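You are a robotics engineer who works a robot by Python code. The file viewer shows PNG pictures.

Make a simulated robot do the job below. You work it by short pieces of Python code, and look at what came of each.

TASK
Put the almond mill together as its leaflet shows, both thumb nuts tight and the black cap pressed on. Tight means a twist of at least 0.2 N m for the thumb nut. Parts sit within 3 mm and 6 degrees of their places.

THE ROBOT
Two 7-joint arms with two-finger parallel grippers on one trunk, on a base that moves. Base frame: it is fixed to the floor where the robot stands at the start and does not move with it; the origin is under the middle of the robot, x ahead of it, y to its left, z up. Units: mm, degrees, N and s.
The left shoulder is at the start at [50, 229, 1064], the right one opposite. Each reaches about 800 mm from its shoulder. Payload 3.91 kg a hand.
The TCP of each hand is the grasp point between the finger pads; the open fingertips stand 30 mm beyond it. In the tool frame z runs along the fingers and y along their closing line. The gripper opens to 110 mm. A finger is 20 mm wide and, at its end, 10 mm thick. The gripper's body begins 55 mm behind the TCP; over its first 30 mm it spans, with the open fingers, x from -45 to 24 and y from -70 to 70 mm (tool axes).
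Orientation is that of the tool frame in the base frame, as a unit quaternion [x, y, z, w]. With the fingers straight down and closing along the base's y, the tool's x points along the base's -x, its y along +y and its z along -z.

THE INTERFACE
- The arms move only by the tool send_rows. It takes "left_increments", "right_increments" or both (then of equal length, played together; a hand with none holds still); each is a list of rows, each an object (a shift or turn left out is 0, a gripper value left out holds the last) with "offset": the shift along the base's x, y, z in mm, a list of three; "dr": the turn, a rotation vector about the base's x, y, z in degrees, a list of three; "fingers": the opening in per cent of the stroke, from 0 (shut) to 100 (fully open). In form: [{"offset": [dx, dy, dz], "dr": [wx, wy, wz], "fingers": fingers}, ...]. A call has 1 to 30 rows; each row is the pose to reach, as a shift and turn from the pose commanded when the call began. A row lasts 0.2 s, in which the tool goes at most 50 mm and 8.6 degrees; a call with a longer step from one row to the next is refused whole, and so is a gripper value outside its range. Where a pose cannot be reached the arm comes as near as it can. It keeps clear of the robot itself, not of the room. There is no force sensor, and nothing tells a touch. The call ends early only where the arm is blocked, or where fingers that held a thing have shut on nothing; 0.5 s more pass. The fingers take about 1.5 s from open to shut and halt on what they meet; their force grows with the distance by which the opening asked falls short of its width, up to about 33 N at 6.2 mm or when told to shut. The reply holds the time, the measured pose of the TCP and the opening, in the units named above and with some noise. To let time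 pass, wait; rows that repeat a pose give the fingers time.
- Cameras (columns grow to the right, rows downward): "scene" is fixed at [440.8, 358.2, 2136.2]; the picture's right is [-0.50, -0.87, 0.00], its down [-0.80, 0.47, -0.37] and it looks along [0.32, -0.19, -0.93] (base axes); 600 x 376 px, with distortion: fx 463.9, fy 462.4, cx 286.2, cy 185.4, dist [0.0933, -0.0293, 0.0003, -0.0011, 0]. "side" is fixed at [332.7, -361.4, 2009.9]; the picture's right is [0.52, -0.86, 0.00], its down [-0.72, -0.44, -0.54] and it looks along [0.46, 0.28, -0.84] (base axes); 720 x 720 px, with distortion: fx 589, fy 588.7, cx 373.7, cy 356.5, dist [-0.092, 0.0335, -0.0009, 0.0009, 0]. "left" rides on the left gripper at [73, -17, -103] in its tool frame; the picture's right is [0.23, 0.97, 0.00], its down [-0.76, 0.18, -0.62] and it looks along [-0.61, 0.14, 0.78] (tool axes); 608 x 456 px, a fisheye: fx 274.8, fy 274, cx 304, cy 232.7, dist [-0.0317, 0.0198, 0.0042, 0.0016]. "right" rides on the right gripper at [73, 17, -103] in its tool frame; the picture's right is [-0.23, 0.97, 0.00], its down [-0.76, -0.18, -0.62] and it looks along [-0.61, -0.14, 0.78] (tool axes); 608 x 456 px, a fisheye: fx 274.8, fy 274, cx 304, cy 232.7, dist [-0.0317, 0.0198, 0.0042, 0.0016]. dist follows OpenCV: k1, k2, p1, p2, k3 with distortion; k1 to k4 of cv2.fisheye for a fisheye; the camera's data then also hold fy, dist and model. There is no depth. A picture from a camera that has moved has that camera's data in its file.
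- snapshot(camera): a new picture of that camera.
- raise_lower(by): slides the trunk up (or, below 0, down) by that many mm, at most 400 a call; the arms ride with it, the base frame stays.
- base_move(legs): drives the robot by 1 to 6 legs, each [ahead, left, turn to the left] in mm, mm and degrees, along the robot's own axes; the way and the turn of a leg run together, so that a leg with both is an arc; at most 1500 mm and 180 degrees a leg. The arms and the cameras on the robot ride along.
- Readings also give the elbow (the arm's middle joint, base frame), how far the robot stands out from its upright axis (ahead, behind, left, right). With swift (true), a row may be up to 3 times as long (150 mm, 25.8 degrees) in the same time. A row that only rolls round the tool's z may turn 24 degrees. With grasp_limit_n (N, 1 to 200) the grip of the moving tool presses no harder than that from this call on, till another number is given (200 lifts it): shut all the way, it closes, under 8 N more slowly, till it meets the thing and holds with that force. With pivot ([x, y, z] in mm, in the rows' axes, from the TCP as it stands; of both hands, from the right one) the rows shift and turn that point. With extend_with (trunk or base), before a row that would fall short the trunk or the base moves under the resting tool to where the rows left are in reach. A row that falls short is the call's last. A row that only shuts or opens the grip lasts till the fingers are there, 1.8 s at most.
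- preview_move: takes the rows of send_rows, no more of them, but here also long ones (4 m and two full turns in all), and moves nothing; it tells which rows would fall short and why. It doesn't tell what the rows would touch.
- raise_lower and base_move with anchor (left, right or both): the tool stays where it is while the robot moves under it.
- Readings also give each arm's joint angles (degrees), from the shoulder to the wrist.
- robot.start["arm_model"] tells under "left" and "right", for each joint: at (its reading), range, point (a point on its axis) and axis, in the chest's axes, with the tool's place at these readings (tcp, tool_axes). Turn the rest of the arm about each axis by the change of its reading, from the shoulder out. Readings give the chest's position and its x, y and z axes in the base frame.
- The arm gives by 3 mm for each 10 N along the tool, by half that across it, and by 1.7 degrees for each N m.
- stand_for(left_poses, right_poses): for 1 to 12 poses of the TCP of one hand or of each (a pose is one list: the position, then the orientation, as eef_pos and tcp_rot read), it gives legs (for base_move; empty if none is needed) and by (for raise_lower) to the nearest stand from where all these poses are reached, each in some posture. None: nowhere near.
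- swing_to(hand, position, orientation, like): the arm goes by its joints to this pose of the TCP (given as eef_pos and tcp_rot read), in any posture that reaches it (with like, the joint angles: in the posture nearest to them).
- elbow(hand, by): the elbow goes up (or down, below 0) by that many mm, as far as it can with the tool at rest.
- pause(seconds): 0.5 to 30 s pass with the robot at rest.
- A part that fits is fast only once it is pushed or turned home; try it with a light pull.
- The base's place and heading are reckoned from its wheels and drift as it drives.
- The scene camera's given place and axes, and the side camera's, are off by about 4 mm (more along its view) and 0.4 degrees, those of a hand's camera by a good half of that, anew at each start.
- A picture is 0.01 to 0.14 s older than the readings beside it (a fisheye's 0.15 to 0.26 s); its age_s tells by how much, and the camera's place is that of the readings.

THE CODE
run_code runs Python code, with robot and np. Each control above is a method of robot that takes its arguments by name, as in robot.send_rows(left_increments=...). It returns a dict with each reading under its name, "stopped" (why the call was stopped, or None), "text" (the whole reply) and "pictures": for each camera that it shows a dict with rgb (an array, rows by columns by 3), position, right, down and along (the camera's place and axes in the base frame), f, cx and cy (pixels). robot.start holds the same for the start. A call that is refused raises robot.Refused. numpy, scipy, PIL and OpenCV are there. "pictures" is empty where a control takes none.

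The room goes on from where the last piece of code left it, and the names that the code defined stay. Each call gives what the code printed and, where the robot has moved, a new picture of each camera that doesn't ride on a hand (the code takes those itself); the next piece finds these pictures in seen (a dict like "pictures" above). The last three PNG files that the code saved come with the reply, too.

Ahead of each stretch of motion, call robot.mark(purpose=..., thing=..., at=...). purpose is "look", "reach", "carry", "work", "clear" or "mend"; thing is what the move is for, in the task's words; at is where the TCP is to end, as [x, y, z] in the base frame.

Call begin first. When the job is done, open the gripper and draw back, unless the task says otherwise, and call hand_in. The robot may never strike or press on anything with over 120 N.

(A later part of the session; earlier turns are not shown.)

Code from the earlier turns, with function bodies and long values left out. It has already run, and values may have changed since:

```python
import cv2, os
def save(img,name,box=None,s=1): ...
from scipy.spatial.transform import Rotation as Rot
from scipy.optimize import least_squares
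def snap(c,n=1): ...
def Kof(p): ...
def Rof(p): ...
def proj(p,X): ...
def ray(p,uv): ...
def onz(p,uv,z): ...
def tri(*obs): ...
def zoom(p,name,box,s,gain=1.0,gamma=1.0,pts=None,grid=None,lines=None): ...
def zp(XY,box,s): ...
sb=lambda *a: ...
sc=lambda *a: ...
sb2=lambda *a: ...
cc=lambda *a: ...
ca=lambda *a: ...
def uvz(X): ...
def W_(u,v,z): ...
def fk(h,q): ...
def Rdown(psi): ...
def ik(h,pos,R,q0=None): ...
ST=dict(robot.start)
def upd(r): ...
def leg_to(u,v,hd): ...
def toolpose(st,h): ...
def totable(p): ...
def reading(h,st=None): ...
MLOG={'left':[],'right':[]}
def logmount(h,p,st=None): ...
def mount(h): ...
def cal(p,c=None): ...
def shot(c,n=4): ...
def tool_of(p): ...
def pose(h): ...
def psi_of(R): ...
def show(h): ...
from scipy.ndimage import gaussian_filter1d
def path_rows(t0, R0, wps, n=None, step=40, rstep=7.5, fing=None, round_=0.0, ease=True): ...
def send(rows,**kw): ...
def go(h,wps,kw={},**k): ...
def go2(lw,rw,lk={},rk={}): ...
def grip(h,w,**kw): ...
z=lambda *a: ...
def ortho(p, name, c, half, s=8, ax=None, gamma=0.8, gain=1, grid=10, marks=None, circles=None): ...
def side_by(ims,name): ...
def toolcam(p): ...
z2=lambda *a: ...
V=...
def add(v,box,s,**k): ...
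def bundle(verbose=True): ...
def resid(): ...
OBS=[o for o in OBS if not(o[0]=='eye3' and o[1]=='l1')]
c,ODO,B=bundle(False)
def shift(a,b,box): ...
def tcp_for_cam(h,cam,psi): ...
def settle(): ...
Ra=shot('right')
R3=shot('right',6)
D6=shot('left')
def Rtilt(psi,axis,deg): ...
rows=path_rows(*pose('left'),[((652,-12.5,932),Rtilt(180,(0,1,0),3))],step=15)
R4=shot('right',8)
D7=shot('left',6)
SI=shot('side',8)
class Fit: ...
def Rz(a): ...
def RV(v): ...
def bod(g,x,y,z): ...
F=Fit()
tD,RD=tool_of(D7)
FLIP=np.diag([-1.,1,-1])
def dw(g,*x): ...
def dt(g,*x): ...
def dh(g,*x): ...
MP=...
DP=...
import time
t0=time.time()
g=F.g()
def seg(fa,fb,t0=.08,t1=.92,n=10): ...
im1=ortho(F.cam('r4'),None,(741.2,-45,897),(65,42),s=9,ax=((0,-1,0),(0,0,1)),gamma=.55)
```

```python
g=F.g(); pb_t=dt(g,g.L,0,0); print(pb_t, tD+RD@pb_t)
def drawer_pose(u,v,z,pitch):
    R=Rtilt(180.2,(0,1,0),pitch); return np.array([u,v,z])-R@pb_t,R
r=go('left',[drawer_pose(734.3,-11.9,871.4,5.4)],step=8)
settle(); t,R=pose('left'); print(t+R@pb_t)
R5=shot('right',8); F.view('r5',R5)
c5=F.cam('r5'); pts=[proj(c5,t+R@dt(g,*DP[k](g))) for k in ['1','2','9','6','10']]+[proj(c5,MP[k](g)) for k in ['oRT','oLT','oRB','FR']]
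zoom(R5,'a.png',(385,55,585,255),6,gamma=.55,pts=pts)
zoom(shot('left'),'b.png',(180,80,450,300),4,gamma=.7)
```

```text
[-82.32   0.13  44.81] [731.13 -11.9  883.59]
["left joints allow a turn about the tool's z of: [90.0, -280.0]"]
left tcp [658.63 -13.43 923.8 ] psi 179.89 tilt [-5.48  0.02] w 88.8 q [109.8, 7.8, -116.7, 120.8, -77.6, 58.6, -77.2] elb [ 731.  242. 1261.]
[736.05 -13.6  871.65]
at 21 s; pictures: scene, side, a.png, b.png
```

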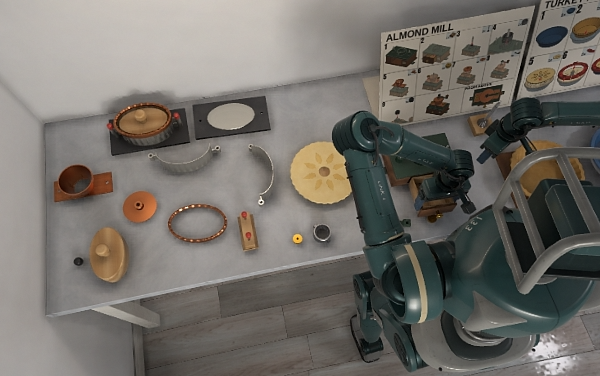

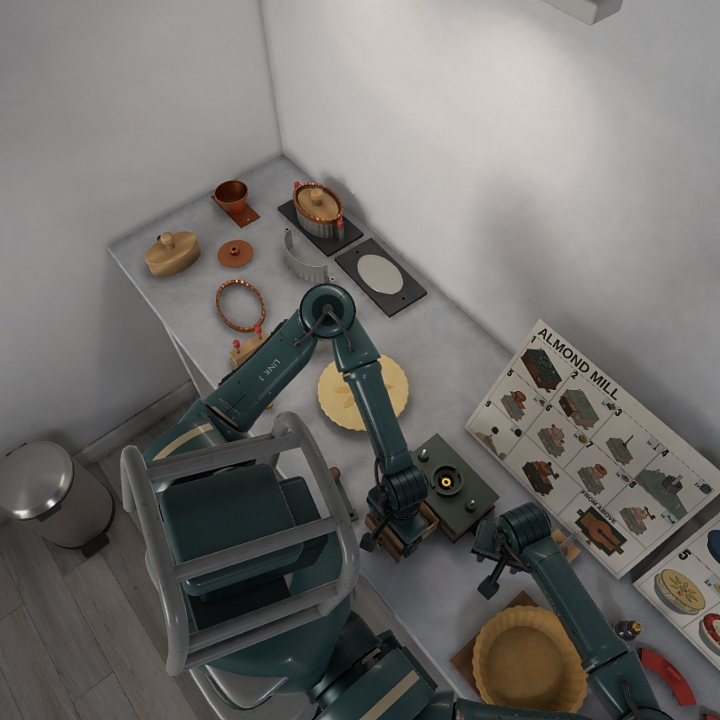

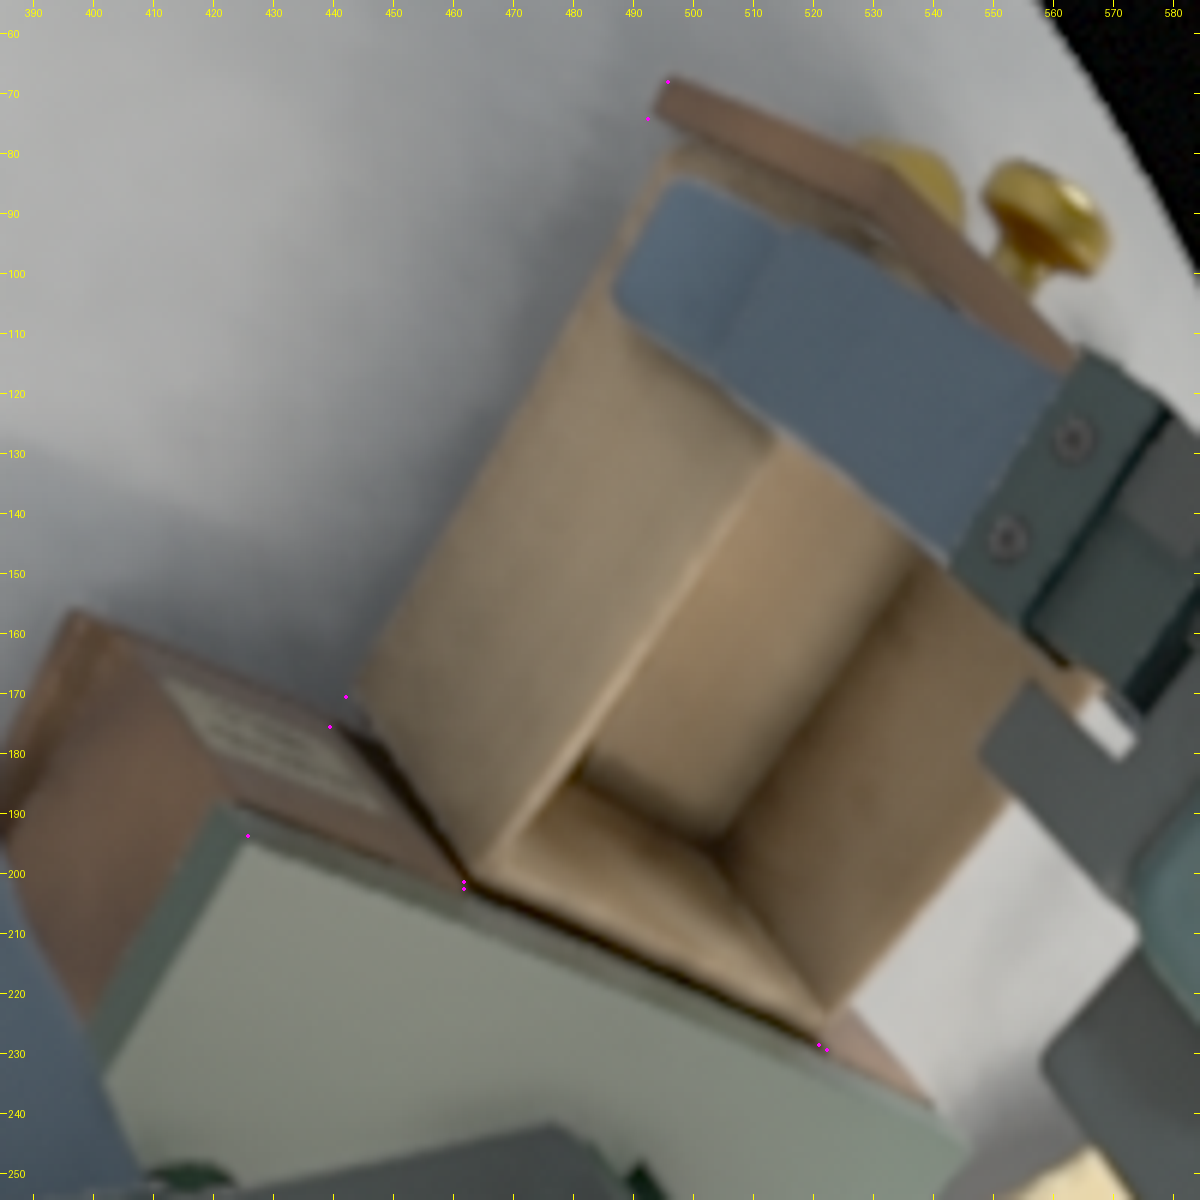

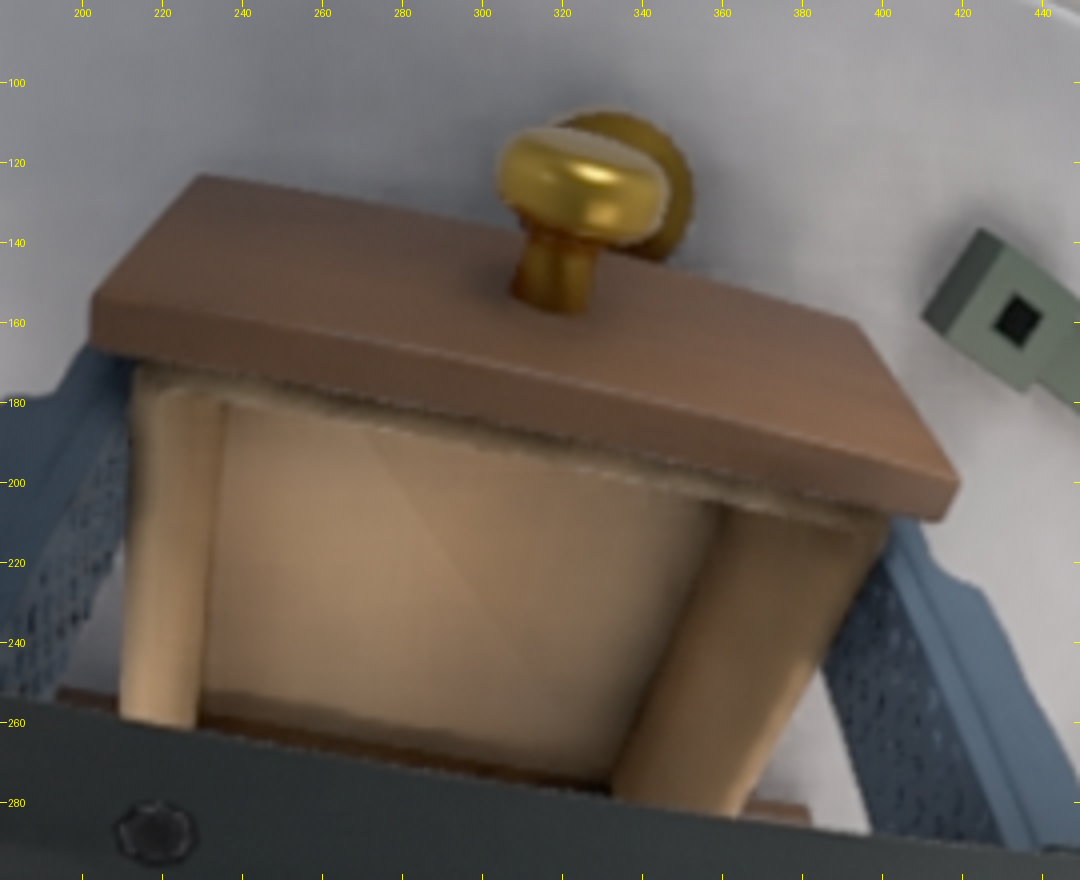

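```python
print([q['pos0'] for q in (Ra,R3,R4,R5)], mount('left')[0], mount('right')[0], np.std([m[0] for m in MLOG['left']],0))
r=go('left',[drawer_pose(736.1,-12.0,871.3,5.4),drawer_pose(738,-12.0,871.3,5.4),drawer_pose(747,-12,871.0,5),drawer_pose(756,-12,870.8,2.8)],n=9)
t,R=pose('left'); print(t+R@pb_t)
R6=shot('right',4); F.view('r6',R6)
c5=F.cam('r6'); pts=[proj(c5,t+R@dt(g,*DP[k](g))) for k in ['1','2','9','6','10']]+[proj(c5,MP[k](g)) for k in ['oRT','oLT','oRB','FR']]
zoom(R6,'a.png',(385,55,585,255),6,gamma=.55,pts=pts)
D8=shot('left'); print(shift(D7,D8,(205,130,290,180)))
```

```text
[array([ 684.93, -206.77, 1074.8 ]), array([ 684.8 , -206.39, 1074.9 ]), array([ 684.96, -206.23, 1075.  ]), array([ 684.99, -206.33, 1075.  ])] [  73.02  -16.09 -104.21] [  72.6    17.37 -104.1 ] [1.14 0.92 0.63]
["left joints allow a turn about the tool's z of: [90.0, -290.0]"]
left tcp [668.34 -12.42 922.55] psi 180.13 tilt [-3.87 -0.17] w 88.8 q [110.5, 7.9, -117.9, 120.1, -78.6, 57.8, -77.6] elb [ 730.  242. 1266.]
[747.45 -12.24 872.29]
[-3.33 -1.96]
at 24 s; pictures: scene, side, a.png
```

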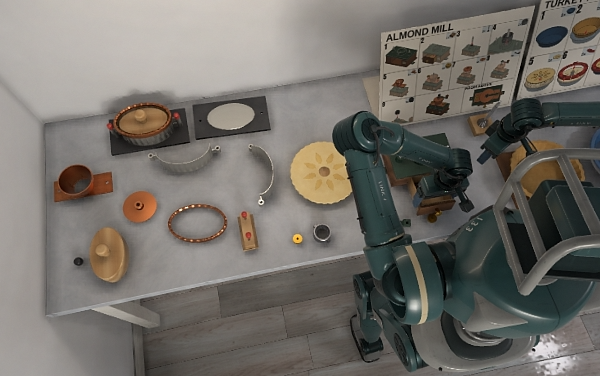

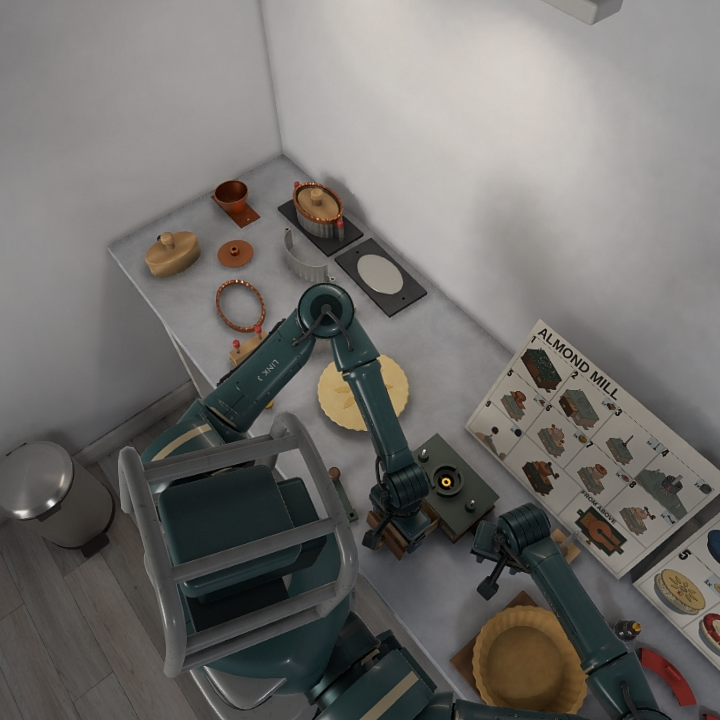

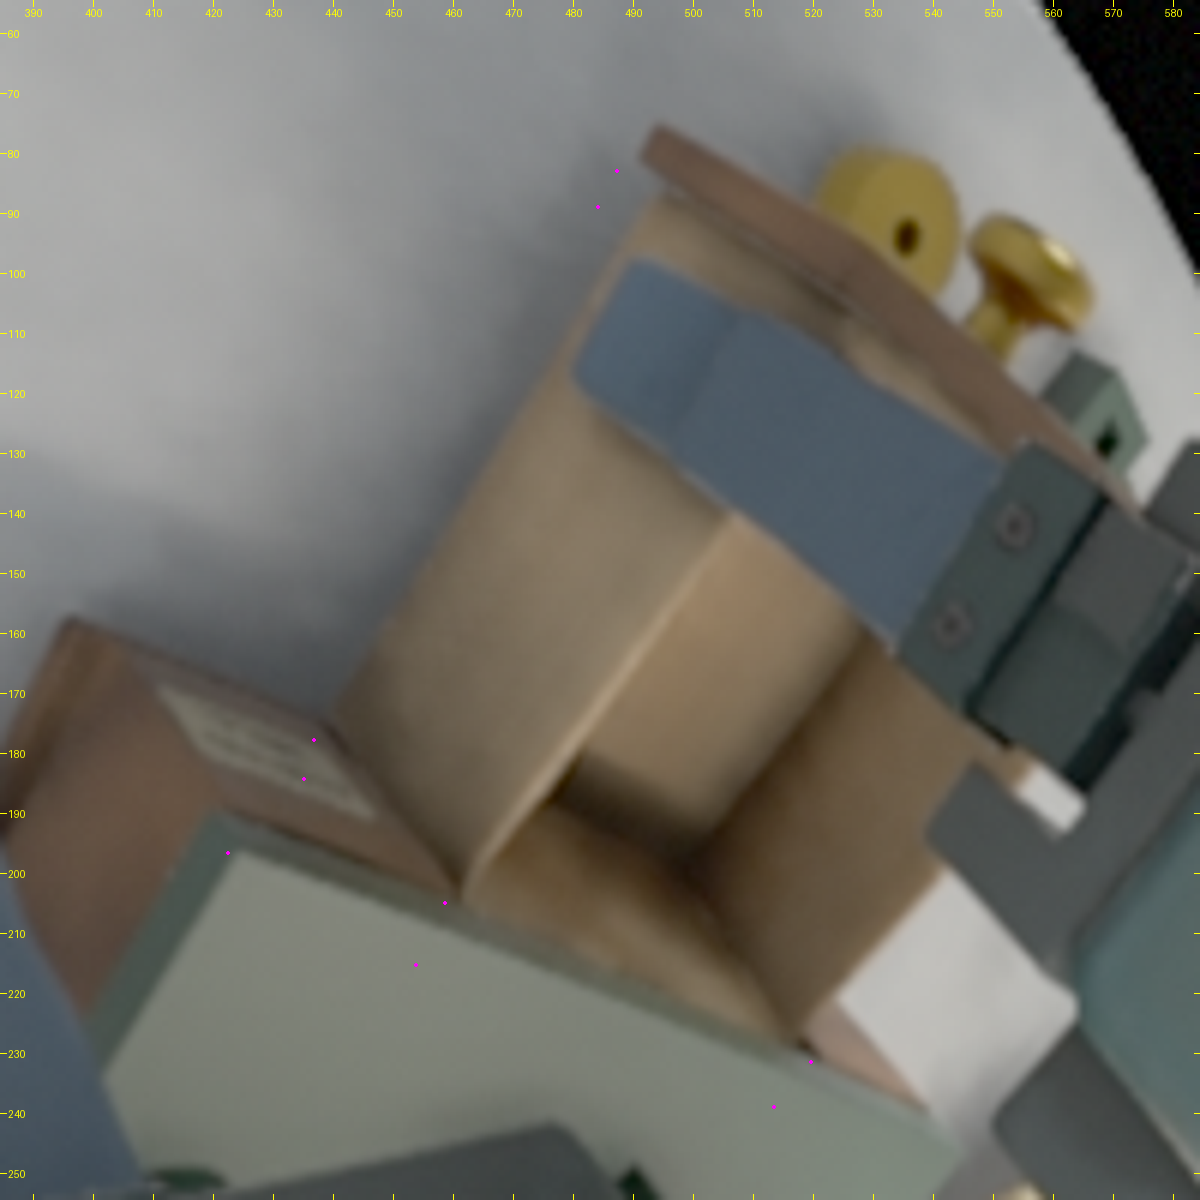

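```python
def rel(h,steps,n=None,fing=None,kw={},**k):
    t,R=pose(h); wps=[(t+np.array(s[:3],float),(RV(s[3:6]) if len(s)>3 else np.eye(3))@R) for s in steps]
    return send({h:path_rows(t,R,wps,n=n,fing=fing,**k)},**kw)
robot.mark(purpose='mend',thing='drawer',at=W_(662,-12,921).tolist())
r=rel('left',[(-14,0,1)],n=3); settle(); show('left'); print(ST['robot x, y, heading'])
t,R=pose('left')
R7=shot('right',8); F.view('r7',R7); D9=shot('left',6); F.view('d9',D9); print(R7['pos0'])
c5=F.cam('r7'); pts=[proj(c5,t+R@dt(g,*DP[k](g))) for k in ['1','2','9','6','10']]+[proj(c5,MP[k](g)) for k in ['oRT','oLT','oRB','FR']]
zoom(R7,'a.png',(385,55,585,255),6,gamma=.55,pts=pts)
zoom(D9,'b.png',(180,80,450,300),4.5,gamma=.6)
```

```text
["left joints allow a turn about the tool's z of: [100.0, -290.0]"]
left tcp [661.69 -12.55 921.98] psi 180.09 tilt [-2.87 -0.35] w 88.8 q [110.9, 7.3, -118.0, 122.0, -80.8, 57.1, -74.5] elb [ 727.  240. 1268.]
left tcp [661.72 -12.56 922.03] psi 180.10 tilt [-2.87 -0.36] w 88.8 q [110.9, 7.3, -118.0, 122.0, -80.8, 57.1, -74.5] elb [ 727.  240. 1268.]
[362.0, -139.9, -18.5]
[ 683.99 -206.78 1074.8 ]
at 25 s; pictures: scene, side, a.png, b.png
```

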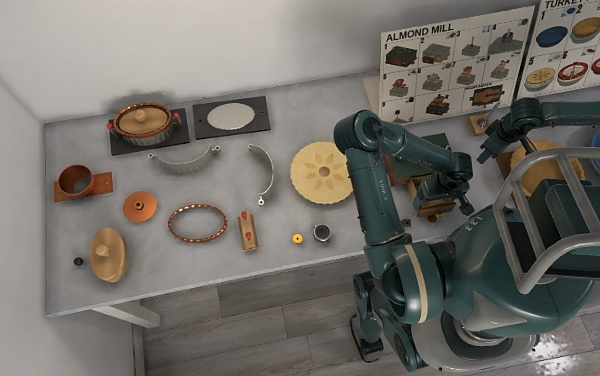

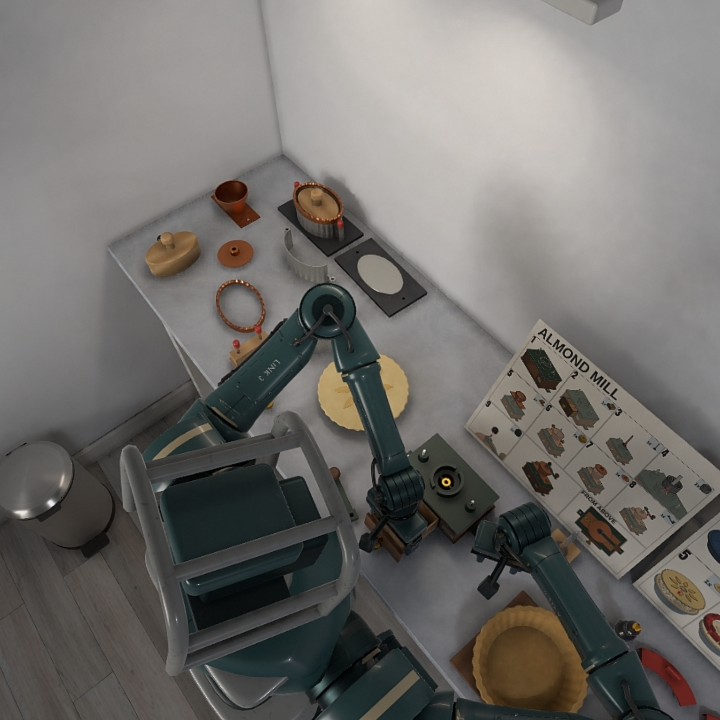

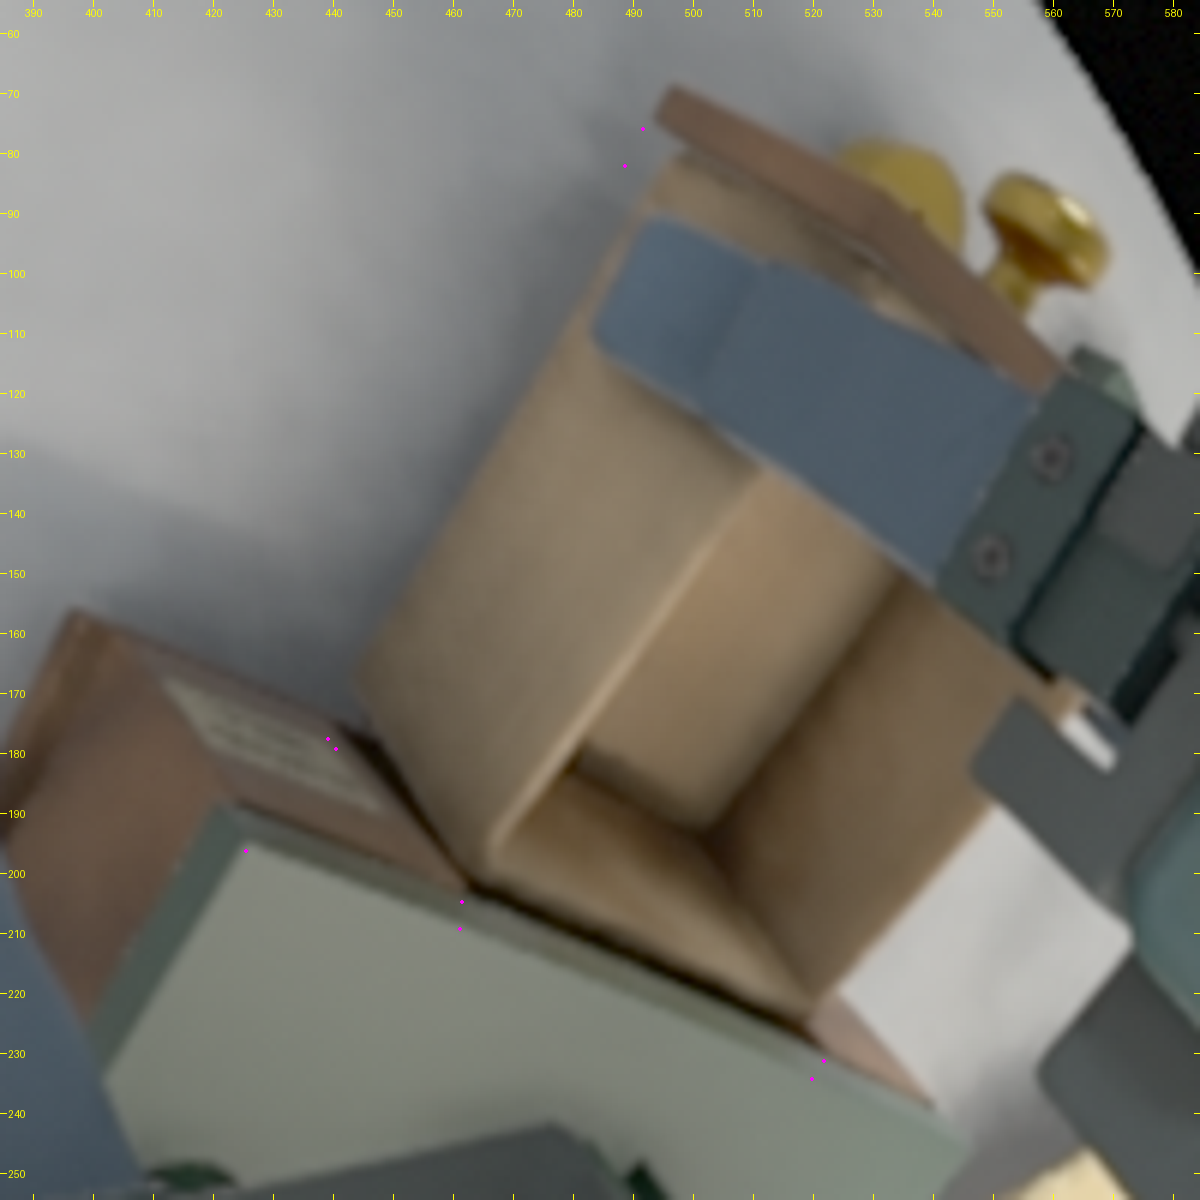

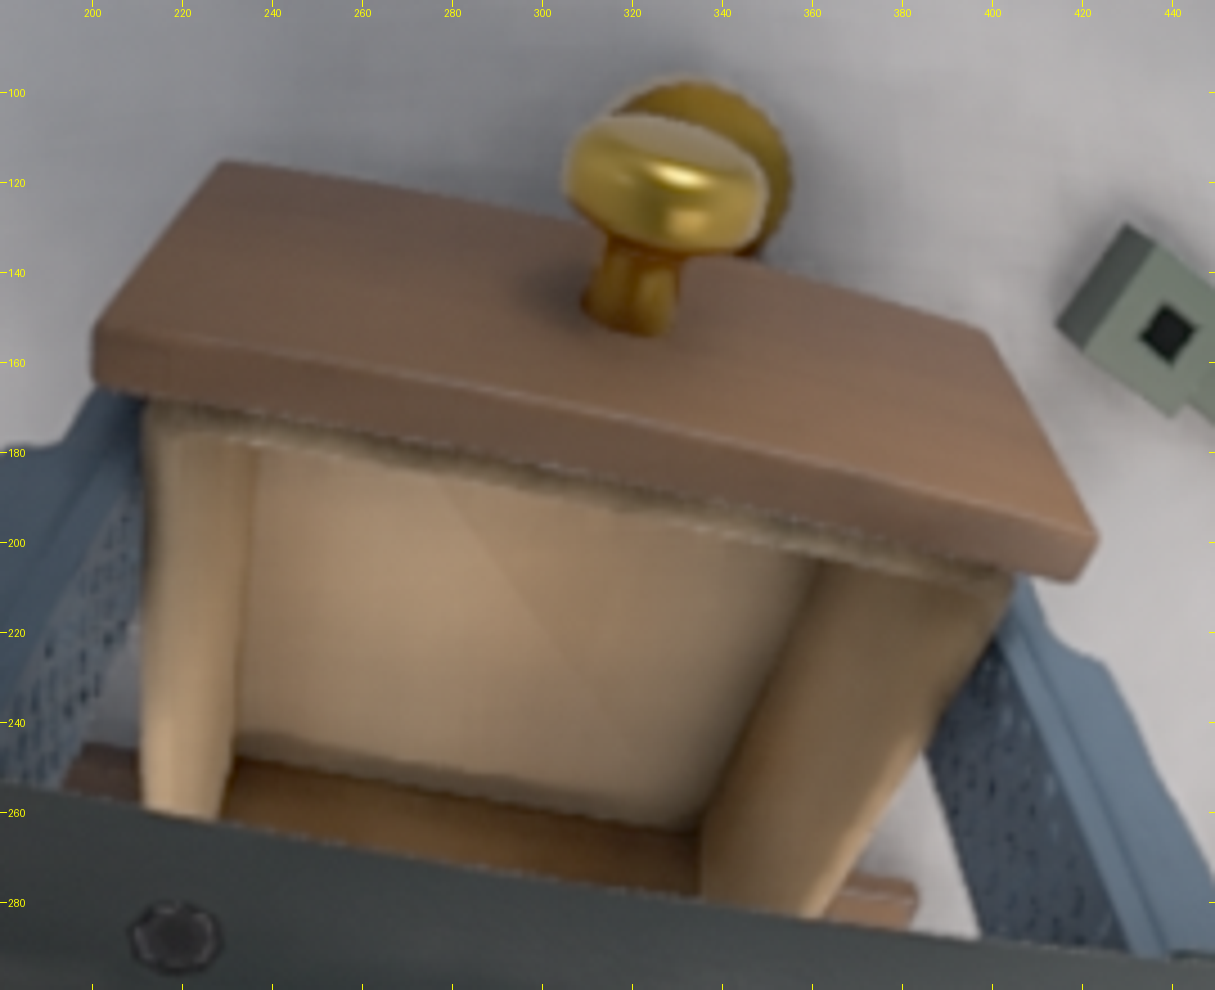

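```python
for n in ['r3','r4','r5','r6','r7','d6','d7','d9']: F.sg['e_'+n]=np.array([1,1,1,.15,.15,.15])
t9,R9=tool_of(D9)
F.par(dr2=([639,-12,881,0,8,0],10))
def d2(g,*x): return g.dr2[:3]+RV(g.dr2[3:])@np.array(x)
for k,fn in DP.items(): MP['k'+k]=lambda g,fn=fn:d2(g,*fn(g))
def addF(v,box,s,sg=.5,**k):
    for n,xy in k.items(): F.pt(v,MP[n],zp(xy,box,s),sg,n)
addF('r7',(385,55),6,k6=(675,83),k10=(654,120),FR=(246,842),bodyFRbot=(72,604),FL=(975,1146),oRT=(464,889))
addF('r7',(385,55),6,1.5,k9=(350,678),k2=(474,876),k1=(812,1022))
addF('d9',(180,80),4.5,k6=(224,158),k3=(93,325),k7=(90,387),k4=(987,329),k5=(1102,539),k8=(1076,584),crankhole=(1167,333),bodyFRbot=(82,741),bodyFLbot=(916,883))
F.solve()
E=lambda v,a,b,*r,**k: F.edge(v,seg(MP[a],MP[b],*r),tag=a+b,sg=k.get('sg',.35))
for pre,fw in [('k',d2),('h',dh),('d',dw)]:
    MP[pre+'11']=lambda g,fw=fw:fw(g,0,-g.wd,0); MP[pre+'12']=lambda g,fw=fw:fw(g,0,-g.wd,g.hd); MP[pre+'13']=lambda g,fw=fw:fw(g,0,g.wd,g.hd)
for v,k in [('d9','k'),('d7','h'),('d1','d'),('d2','d')]:
    E(v,k+'6',k+'3');E(v,k+'4',k+'5');E(v,k+'6',k+'4',.03,.42);E(v,k+'6',k+'4',.78,.97);E(v,k+'3',k+'7',.25,.75,3);E(v,k+'5',k+'8',.25,.75,3)
    E(v,k+'12',k+'2',.05,.45);E(v,k+'13',k+'1',.05,.45)
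for v,k in [('r7','k'),('r4','h')]:
    E(v,k+'11',k+'9',.1,.75);E(v,k+'13',k+'1',.55,.88);E(v,k+'6',k+'3',.1,.7);E(v,'FR','FL',.03,.5);E(v,'FR','BR',.03,.3);E(v,'oRT','oRB',.15,.8)
for rg in [2.5,1.5]: F.search(rg); F.solve()
F.rep('c_left c_right body a b w H tp wb wo zf dr2 drt L wd hd tf wp hp p_nut1 e_r7 e_d9 e_d7 e_r4'); F.bad()
g=F.g()
for k in ['k1','k2','k9','k6','k4','h9','oRT','oLT','oRB']: print(k,MP[k](g))
F.draw('r7','a.png',(385,55,585,255),6,gamma=.55); F.draw('d9','b.png',(180,80,450,300),4.5,gamma=.6)
```

```text
cost 238.6 n 320
cost 436.1 n 688
cost 367.9 n 687
  c_left [-1.23  0.74  1.26  0.05  0.13 -0.06] +- [0.9  1.07 1.33 0.11 0.11 0.11]
  c_right [ 2.1  -0.27 -1.59  0.09 -0.25 -0.03] +- [1.11 1.2  1.45 0.12 0.13 0.12]
  body [795.3  -12.79 863.52   0.25] +- [1.07 0.87 1.58 0.16]
  a [54.1] +- [0.71]
  b [57.24] +- [0.71]
  w [88.] +- [0.28]
  H [64.47] +- [0.49]
  tp [11.89] +- [0.48]
  wb [89.27] +- [0.33]
  wo [43.88] +- [0.38]
  zf [6.16] +- [0.91]
  dr2 [636.35 -13.42 880.55  -0.27   7.49   0.13] +- [0.92 0.94 1.59 0.24 0.21 0.18]
  drt [16.06 -1.04 44.41 -0.02 -0.27  0.29] +- [0.91 0.92 1.56 0.21 0.19 0.16]
  L [98.44] +- [0.39]
  wd [44.36] +- [0.16]
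  hd [44.22] +- [0.28]
  tf [6.] +- [0.12]
  wp [49.15] +- [0.17]
  hp [46.52] +- [0.22]
  p_nut1 [623.41  -5.68 875.71] +- [1.21 1.07 2.18]
  e_r7 [-0.17  0.85 -0.23  0.16  0.05 -0.02] +- [0.66 0.66 0.77 0.12 0.12 0.11]
  e_d9 [-0.28 -0.6   0.54 -0.07  0.03 -0.02] +- [0.71 0.69 0.69 0.13 0.13 0.13]
  e_d7 [-0.59  0.45  0.58  0.11  0.14  0.03] +- [0.7  0.68 0.67 0.12 0.11 0.1 ]
  e_r4 [ 0.05 -0.41  0.09  0.01  0.03 -0.  ] +- [0.65 0.66 0.75 0.12 0.12 0.11]
  bad l0 FL [-0.98  1.81]
  bad r1 FR [0.35 1.06]
  bad d1 d4 [0.92 0.45]
  bad d1 d5 [0.64 1.42]
  bad r1 d2 [0.88 0.5 ]
  bad r1 d3 [0.12 1.19]
  bad sc d1 [1.34 0.46]
  bad d2 d3 [-0.9   0.64]
  bad d2 d5 [0.86 1.76]
  bad r4 FRu [-1.16 -1.7 ]
  bad r4 oRT [1.27 0.82]
  bad r4 oLT [-1.83 -0.16]
  bad r4 h2 [-0.54 -1.04]
  bad r4 h10 [0.16 1.02]
  bad d7 h3 [-0.34 -1.54]
  bad r7 bodyFRbot [0.52 1.17]
  bad r7 k2 [-2.8  -2.02]
  bad d9 bodyFRbot [-21.34  -4.02]
k1 [739.6   31.35 911.36]
k2 [739.83 -57.36 911.76]
k9 [734.07 -57.58 867.92]
k6 [630.53 -62.58 881.56]
k4 [630.27  35.72 881.11]
h9 [731.02 -57.92 884.57]
oRT [741.39 -56.91 916.1 ]
oLT [741.    30.85 916.1 ]
oRB [741.39 -56.91 869.68]
at 25 s; pictures: a.png, b.png
```

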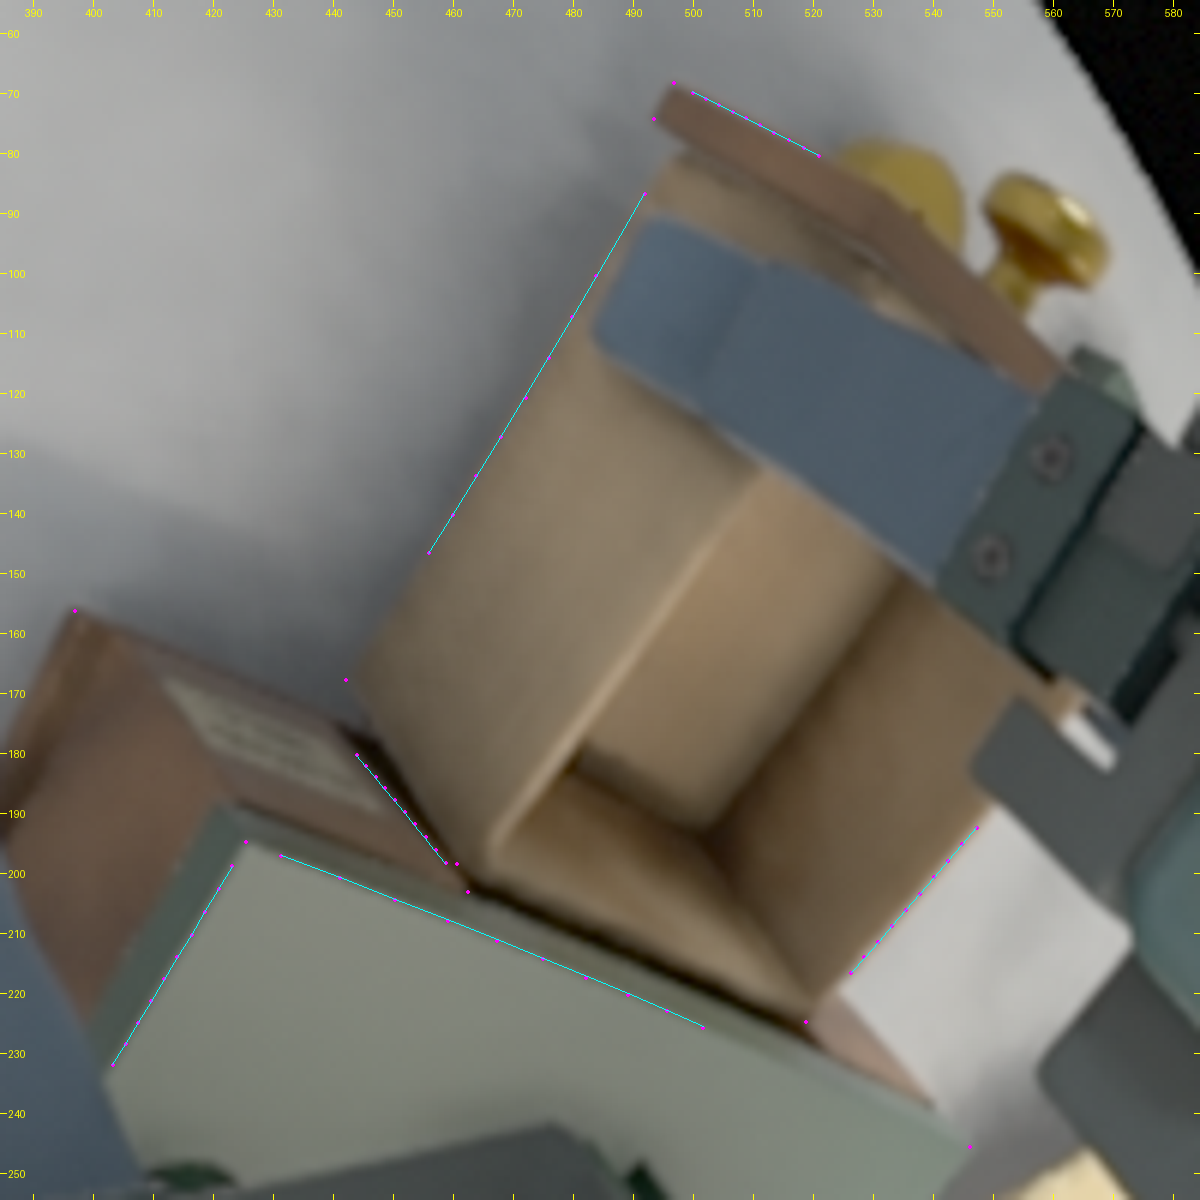

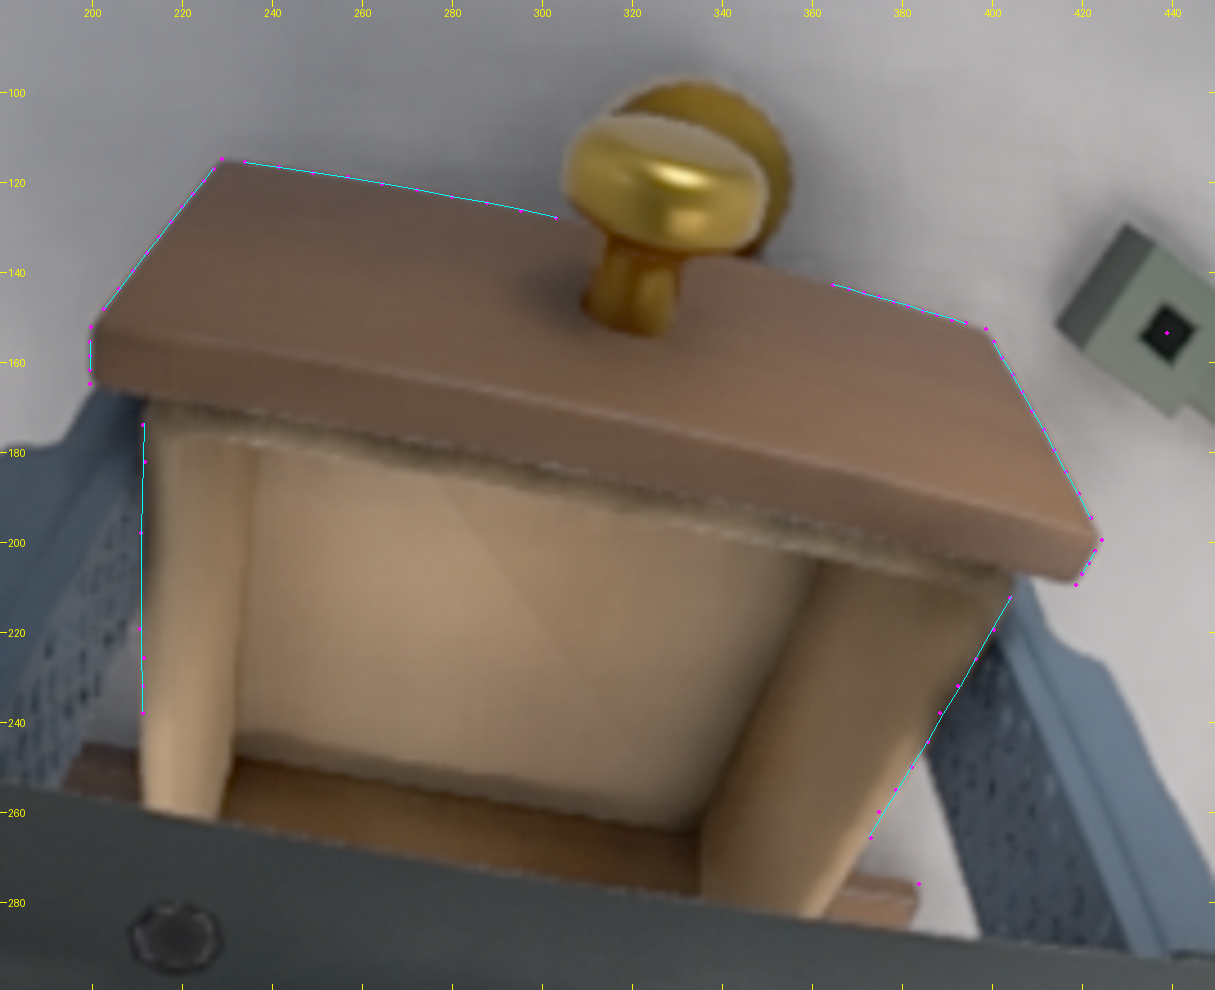

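```python
F.pts=[p for p in F.pts if not(p[0]=='d9' and p[4]=='bodyFRbot') and p[4] not in('oLT','FRu','oRT')]
F.par(rec=(.5,.5)); F.mu['wo'][:]=45.3; F.sg['wo'][:]=.4
MP.update({'bodyFLbot':lambda g:bod(g,-g.a+g.rec,g.wb,0),'bodyFRbot':lambda g:bod(g,-g.a+g.rec,-g.wb,0),'oRT':lambda g:bod(g,-g.a+g.rec,-g.wo,g.H-g.tp),'oRB':lambda g:bod(g,-g.a+g.rec,-g.wo,g.zf),'oLB':lambda g:bod(g,-g.a+g.rec,g.wo,g.zf),'oLT':lambda g:bod(g,-g.a+g.rec,g.wo,g.H-g.tp),
'FLu':lambda g:bod(g,-g.a,g.w,g.H-g.tp),'BRu':lambda g:bod(g,g.b,-g.w,g.H-g.tp)})
F.pts=[(p[0],MP[p[4]],*p[2:]) for p in F.pts]; F.edges=[e for e in F.edges if e['tag']!='oRToRB']
F.v['tp'][:]=10
for v in ['r4','r7']: E(v,'oRT','oRB',.15,.8); E(v,'FRu','BRu',.03,.33); E(v,'bodyFRbot','bodyFLbot',.02,.22)
E('r3','FRu','FLu',.36,.62); E('r3','oRB','oLB',.35,.8); E('r3','FR','FL',.3,.7); E('r3','FR','BR',.1,.4); E('r3','FRu','BRu',.15,.45);E('r3','bodyFRbot','bodyFLbot',.42,.62)
for rg in [1.5,1.2]: F.search(rg,thr=.6); F.solve()
F.rep('body a rec b w H tp wb wo zf dr2 drt L wd hd'); g=F.g()
for k in ['k1','k2','k9','k6','k4','h9','oRT','oLT','oRB']: print(k,MP[k](g))
F.draw('r3','a.png',(420,160,560,260),8,gamma=.45); zoom(R3,'b.png',(420,160,560,260),8,gamma=.45);  zoom(R6,'c.png',(420,150,560,250),8,gamma=.45)
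```

```text
cost 336.9 n 774
cost 263.4 n 766
  body [795.11 -12.93 863.71   0.22] +- [1.06 0.86 1.57 0.15]
  a [53.81] +- [0.7]
  rec [-0.64] +- [0.19]
  b [57.22] +- [0.71]
  w [87.96] +- [0.27]
  H [64.52] +- [0.48]
  tp [10.09] +- [0.17]
  wb [89.57] +- [0.32]
  wo [45.] +- [0.31]
  zf [7.63] +- [0.67]
  dr2 [636.4  -12.89 880.11  -0.3    7.51   0.23] +- [0.92 0.95 1.58 0.24 0.2  0.17]
  drt [16.23 -0.87 44.35 -0.02 -0.23  0.28] +- [0.91 0.92 1.54 0.21 0.19 0.16]
  L [98.53] +- [0.37]
  wd [44.39] +- [0.15]
  hd [44.41] +- [0.27]
k1 [739.69  32.1  911.04]
k2 [740.07 -56.67 911.49]
k9 [734.27 -56.92 867.46]
k6 [630.66 -62.1  881.13]
k4 [630.24  36.28 880.64]
h9 [730.95 -57.78 884.57]
oRT [740.82 -58.14 918.14]
oLT [740.48  31.87 918.14]
oRB [740.82 -58.14 871.34]
at 25 s; pictures: a.png, b.png, c.png
```

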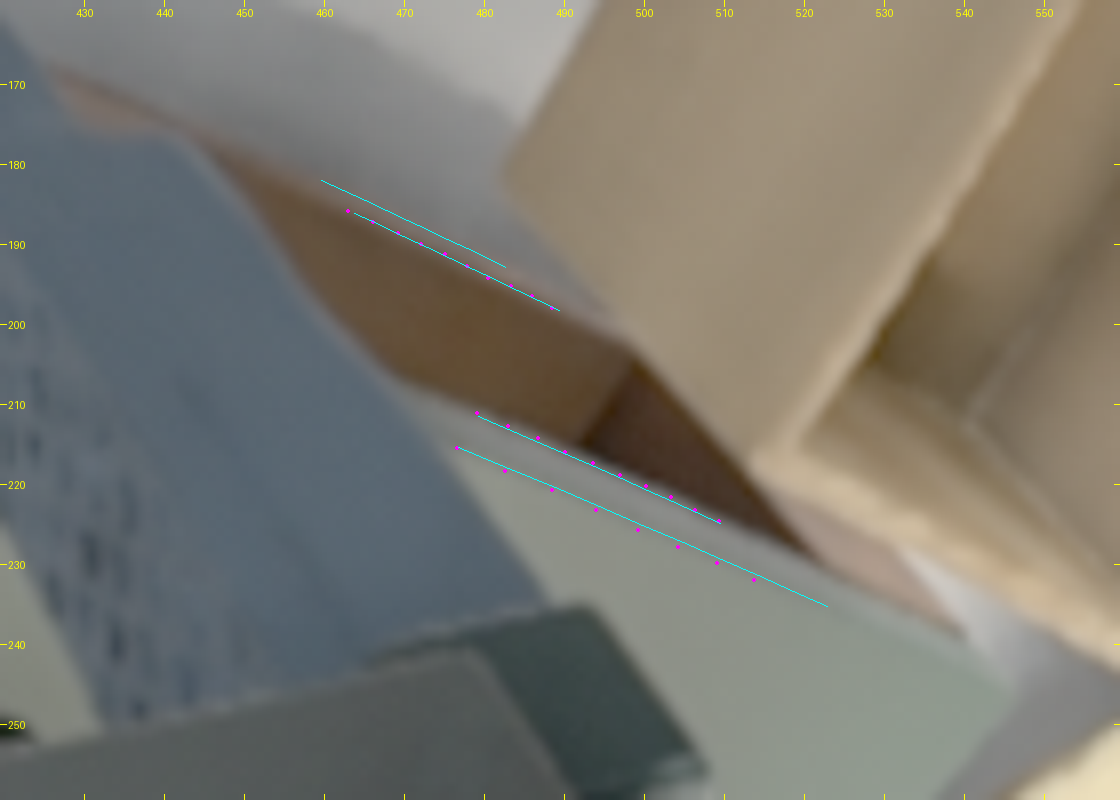

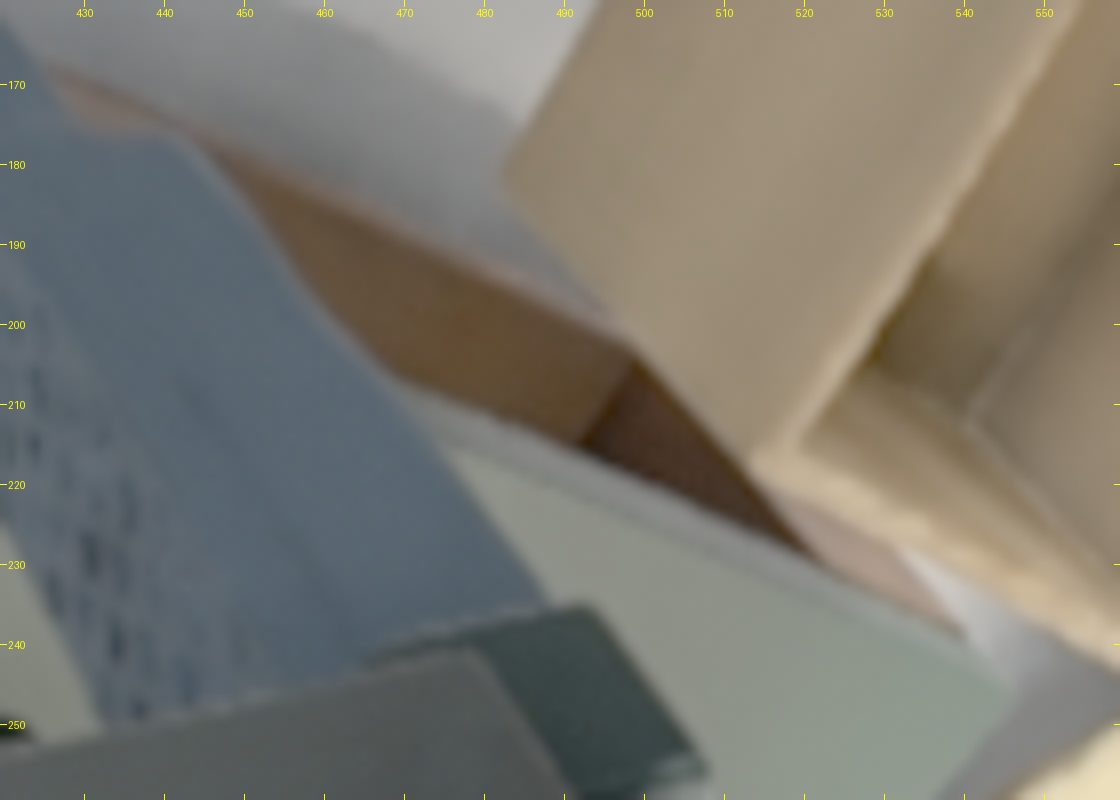

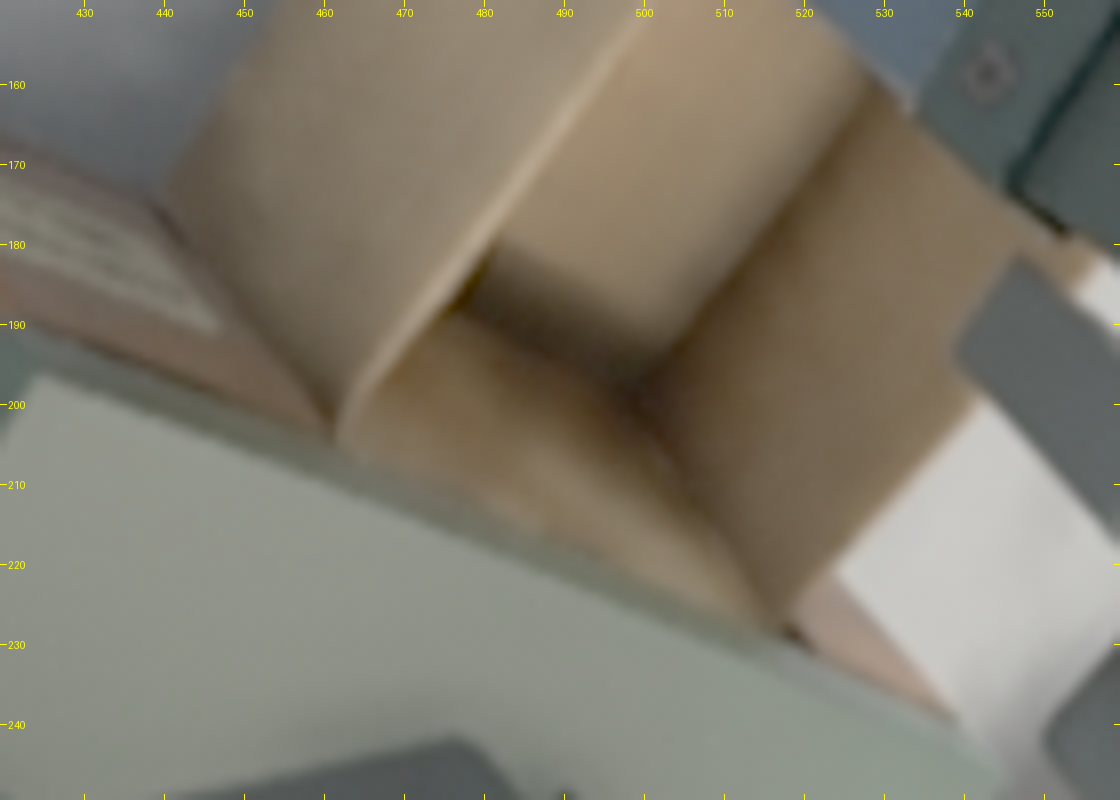

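```python
def move_obj(h,P,Ro,targets,**k):
    # object point P, orientation Ro (as measured); targets: list of (P',Ro')
    t,R=pose(h); wps=[]
    for P2,R2 in targets:
        dR=R2@Ro.T; wps.append((np.array(P2,float)+dR@(t-P),dR@R))
    return go(h,wps,**k)
robot.mark(purpose='carry',thing='drawer',at=W_(722,-12.5,916).tolist())
r=move_obj('left',d2(g,g.L,0,0),RV(g.dr2[3:]),[((735.5,-13.1,872.9),RV([0,4.3,.2]))],n=4)
cnt=[10]
def measure_drawer(guess):
    settle(); cnt[0]+=1; a,b='r%d'%cnt[0],'d%d'%cnt[0]
    F.view(a,shot('right',8),sp=1,sr=.15); F.view(b,shot('left',6),sp=1,sr=.15)
    for n,o in[(a,'r7'),(b,'d9')]: F.v['e_'+n]=F.v['e_'+o].copy(); F.mu['e_'+n]=F.v['e_'+o].copy(); F.sg['e_'+n]*=.5
    nm='dr%d'%cnt[0]; F.par(**{nm:(guess,10)})
    fw=lambda g,*x: getattr(g,nm)[:3]+RV(getattr(g,nm)[3:])@np.array(x); k=nm+'_'
    DP.update({'11':lambda g:(0,-g.wd,0),'12':lambda g:(0,-g.wd,g.hd),'13':lambda g:(0,g.wd,g.hd)})
    for kk,fn in DP.items(): MP[k+kk]=lambda g,fn=fn:fw(g,*fn(g))
    v=b; E(v,k+'6',k+'3');E(v,k+'4',k+'5');E(v,k+'6',k+'4',.03,.42);E(v,k+'6',k+'4',.78,.97);E(v,k+'3',k+'7',.25,.75,3);E(v,k+'5',k+'8',.25,.75,3);E(v,k+'12',k+'2',.05,.45);E(v,k+'13',k+'1',.05,.45)
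    v=a; E(v,k+'11',k+'9',.1,.75);E(v,k+'13',k+'1',.55,.8);E(v,k+'6',k+'3',.1,.7);E(v,'FR','FL',.03,.5);E(v,'FR','BR',.03,.3);E(v,'FRu','BRu',.03,.33)
    for rg in[3,1.5]: F.search(rg,views=[a,b]); F.solve(free=[nm,'e_'+a,'e_'+b],views=[a,b])
    g=F.g(); F.rep(nm+' e_'+a+' e_'+b); print('back bottom',fw(g,g.L,0,0),'back top',fw(g,g.L,0,g.hd))
    F.draw(a,'a.png',(385,55,585,255),6,gamma=.55)
    return fw(g,g.L,0,0),RV(getattr(g,nm)[3:])
def guess_drawer():
    t,R=pose('left'); g=F.g(); dR=R@R9.T
    return np.r_[t+dR@(g.dr2[:3]-t9),np.degrees(Rot.from_matrix(dR@RV(g.dr2[3:])).as_rotvec())]
gs=guess_drawer(); print(gs); Pd,Rd=measure_drawer(gs)
```

```text
["left joints allow a turn about the tool's z of: [100.0, -270.0]"]
left tcp [659.22 -13.86 922.95] psi 180.30 tilt [0.5  0.23] w 88.8 q [112.5, 5.3, -118.2, 123.4, -83.9, 57.1, -69.6] elb [ 726.  228. 1275.]
[636.41 -13.82 879.61   0.27   4.14   0.44]
cost 75.6 n 121
cost 20.9 n 118
  dr11 [636.81 -14.05 879.65   0.45   4.18   0.47] +- [0.27 0.37 0.4  0.25 0.2  0.12]
  e_r11 [-0.01  0.93  0.06  0.13  0.03 -0.06] +- [0.27 0.25 0.39 0.07 0.06 0.07]
  e_d11 [-0.51 -0.48  1.24 -0.03 -0.    0.04] +- [0.34 0.32 0.35 0.07 0.07 0.07]
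back bottom [735.08 -13.21 872.47] back top [738.32 -13.55 916.76]
at 27 s; pictures: scene, side, a.png
```

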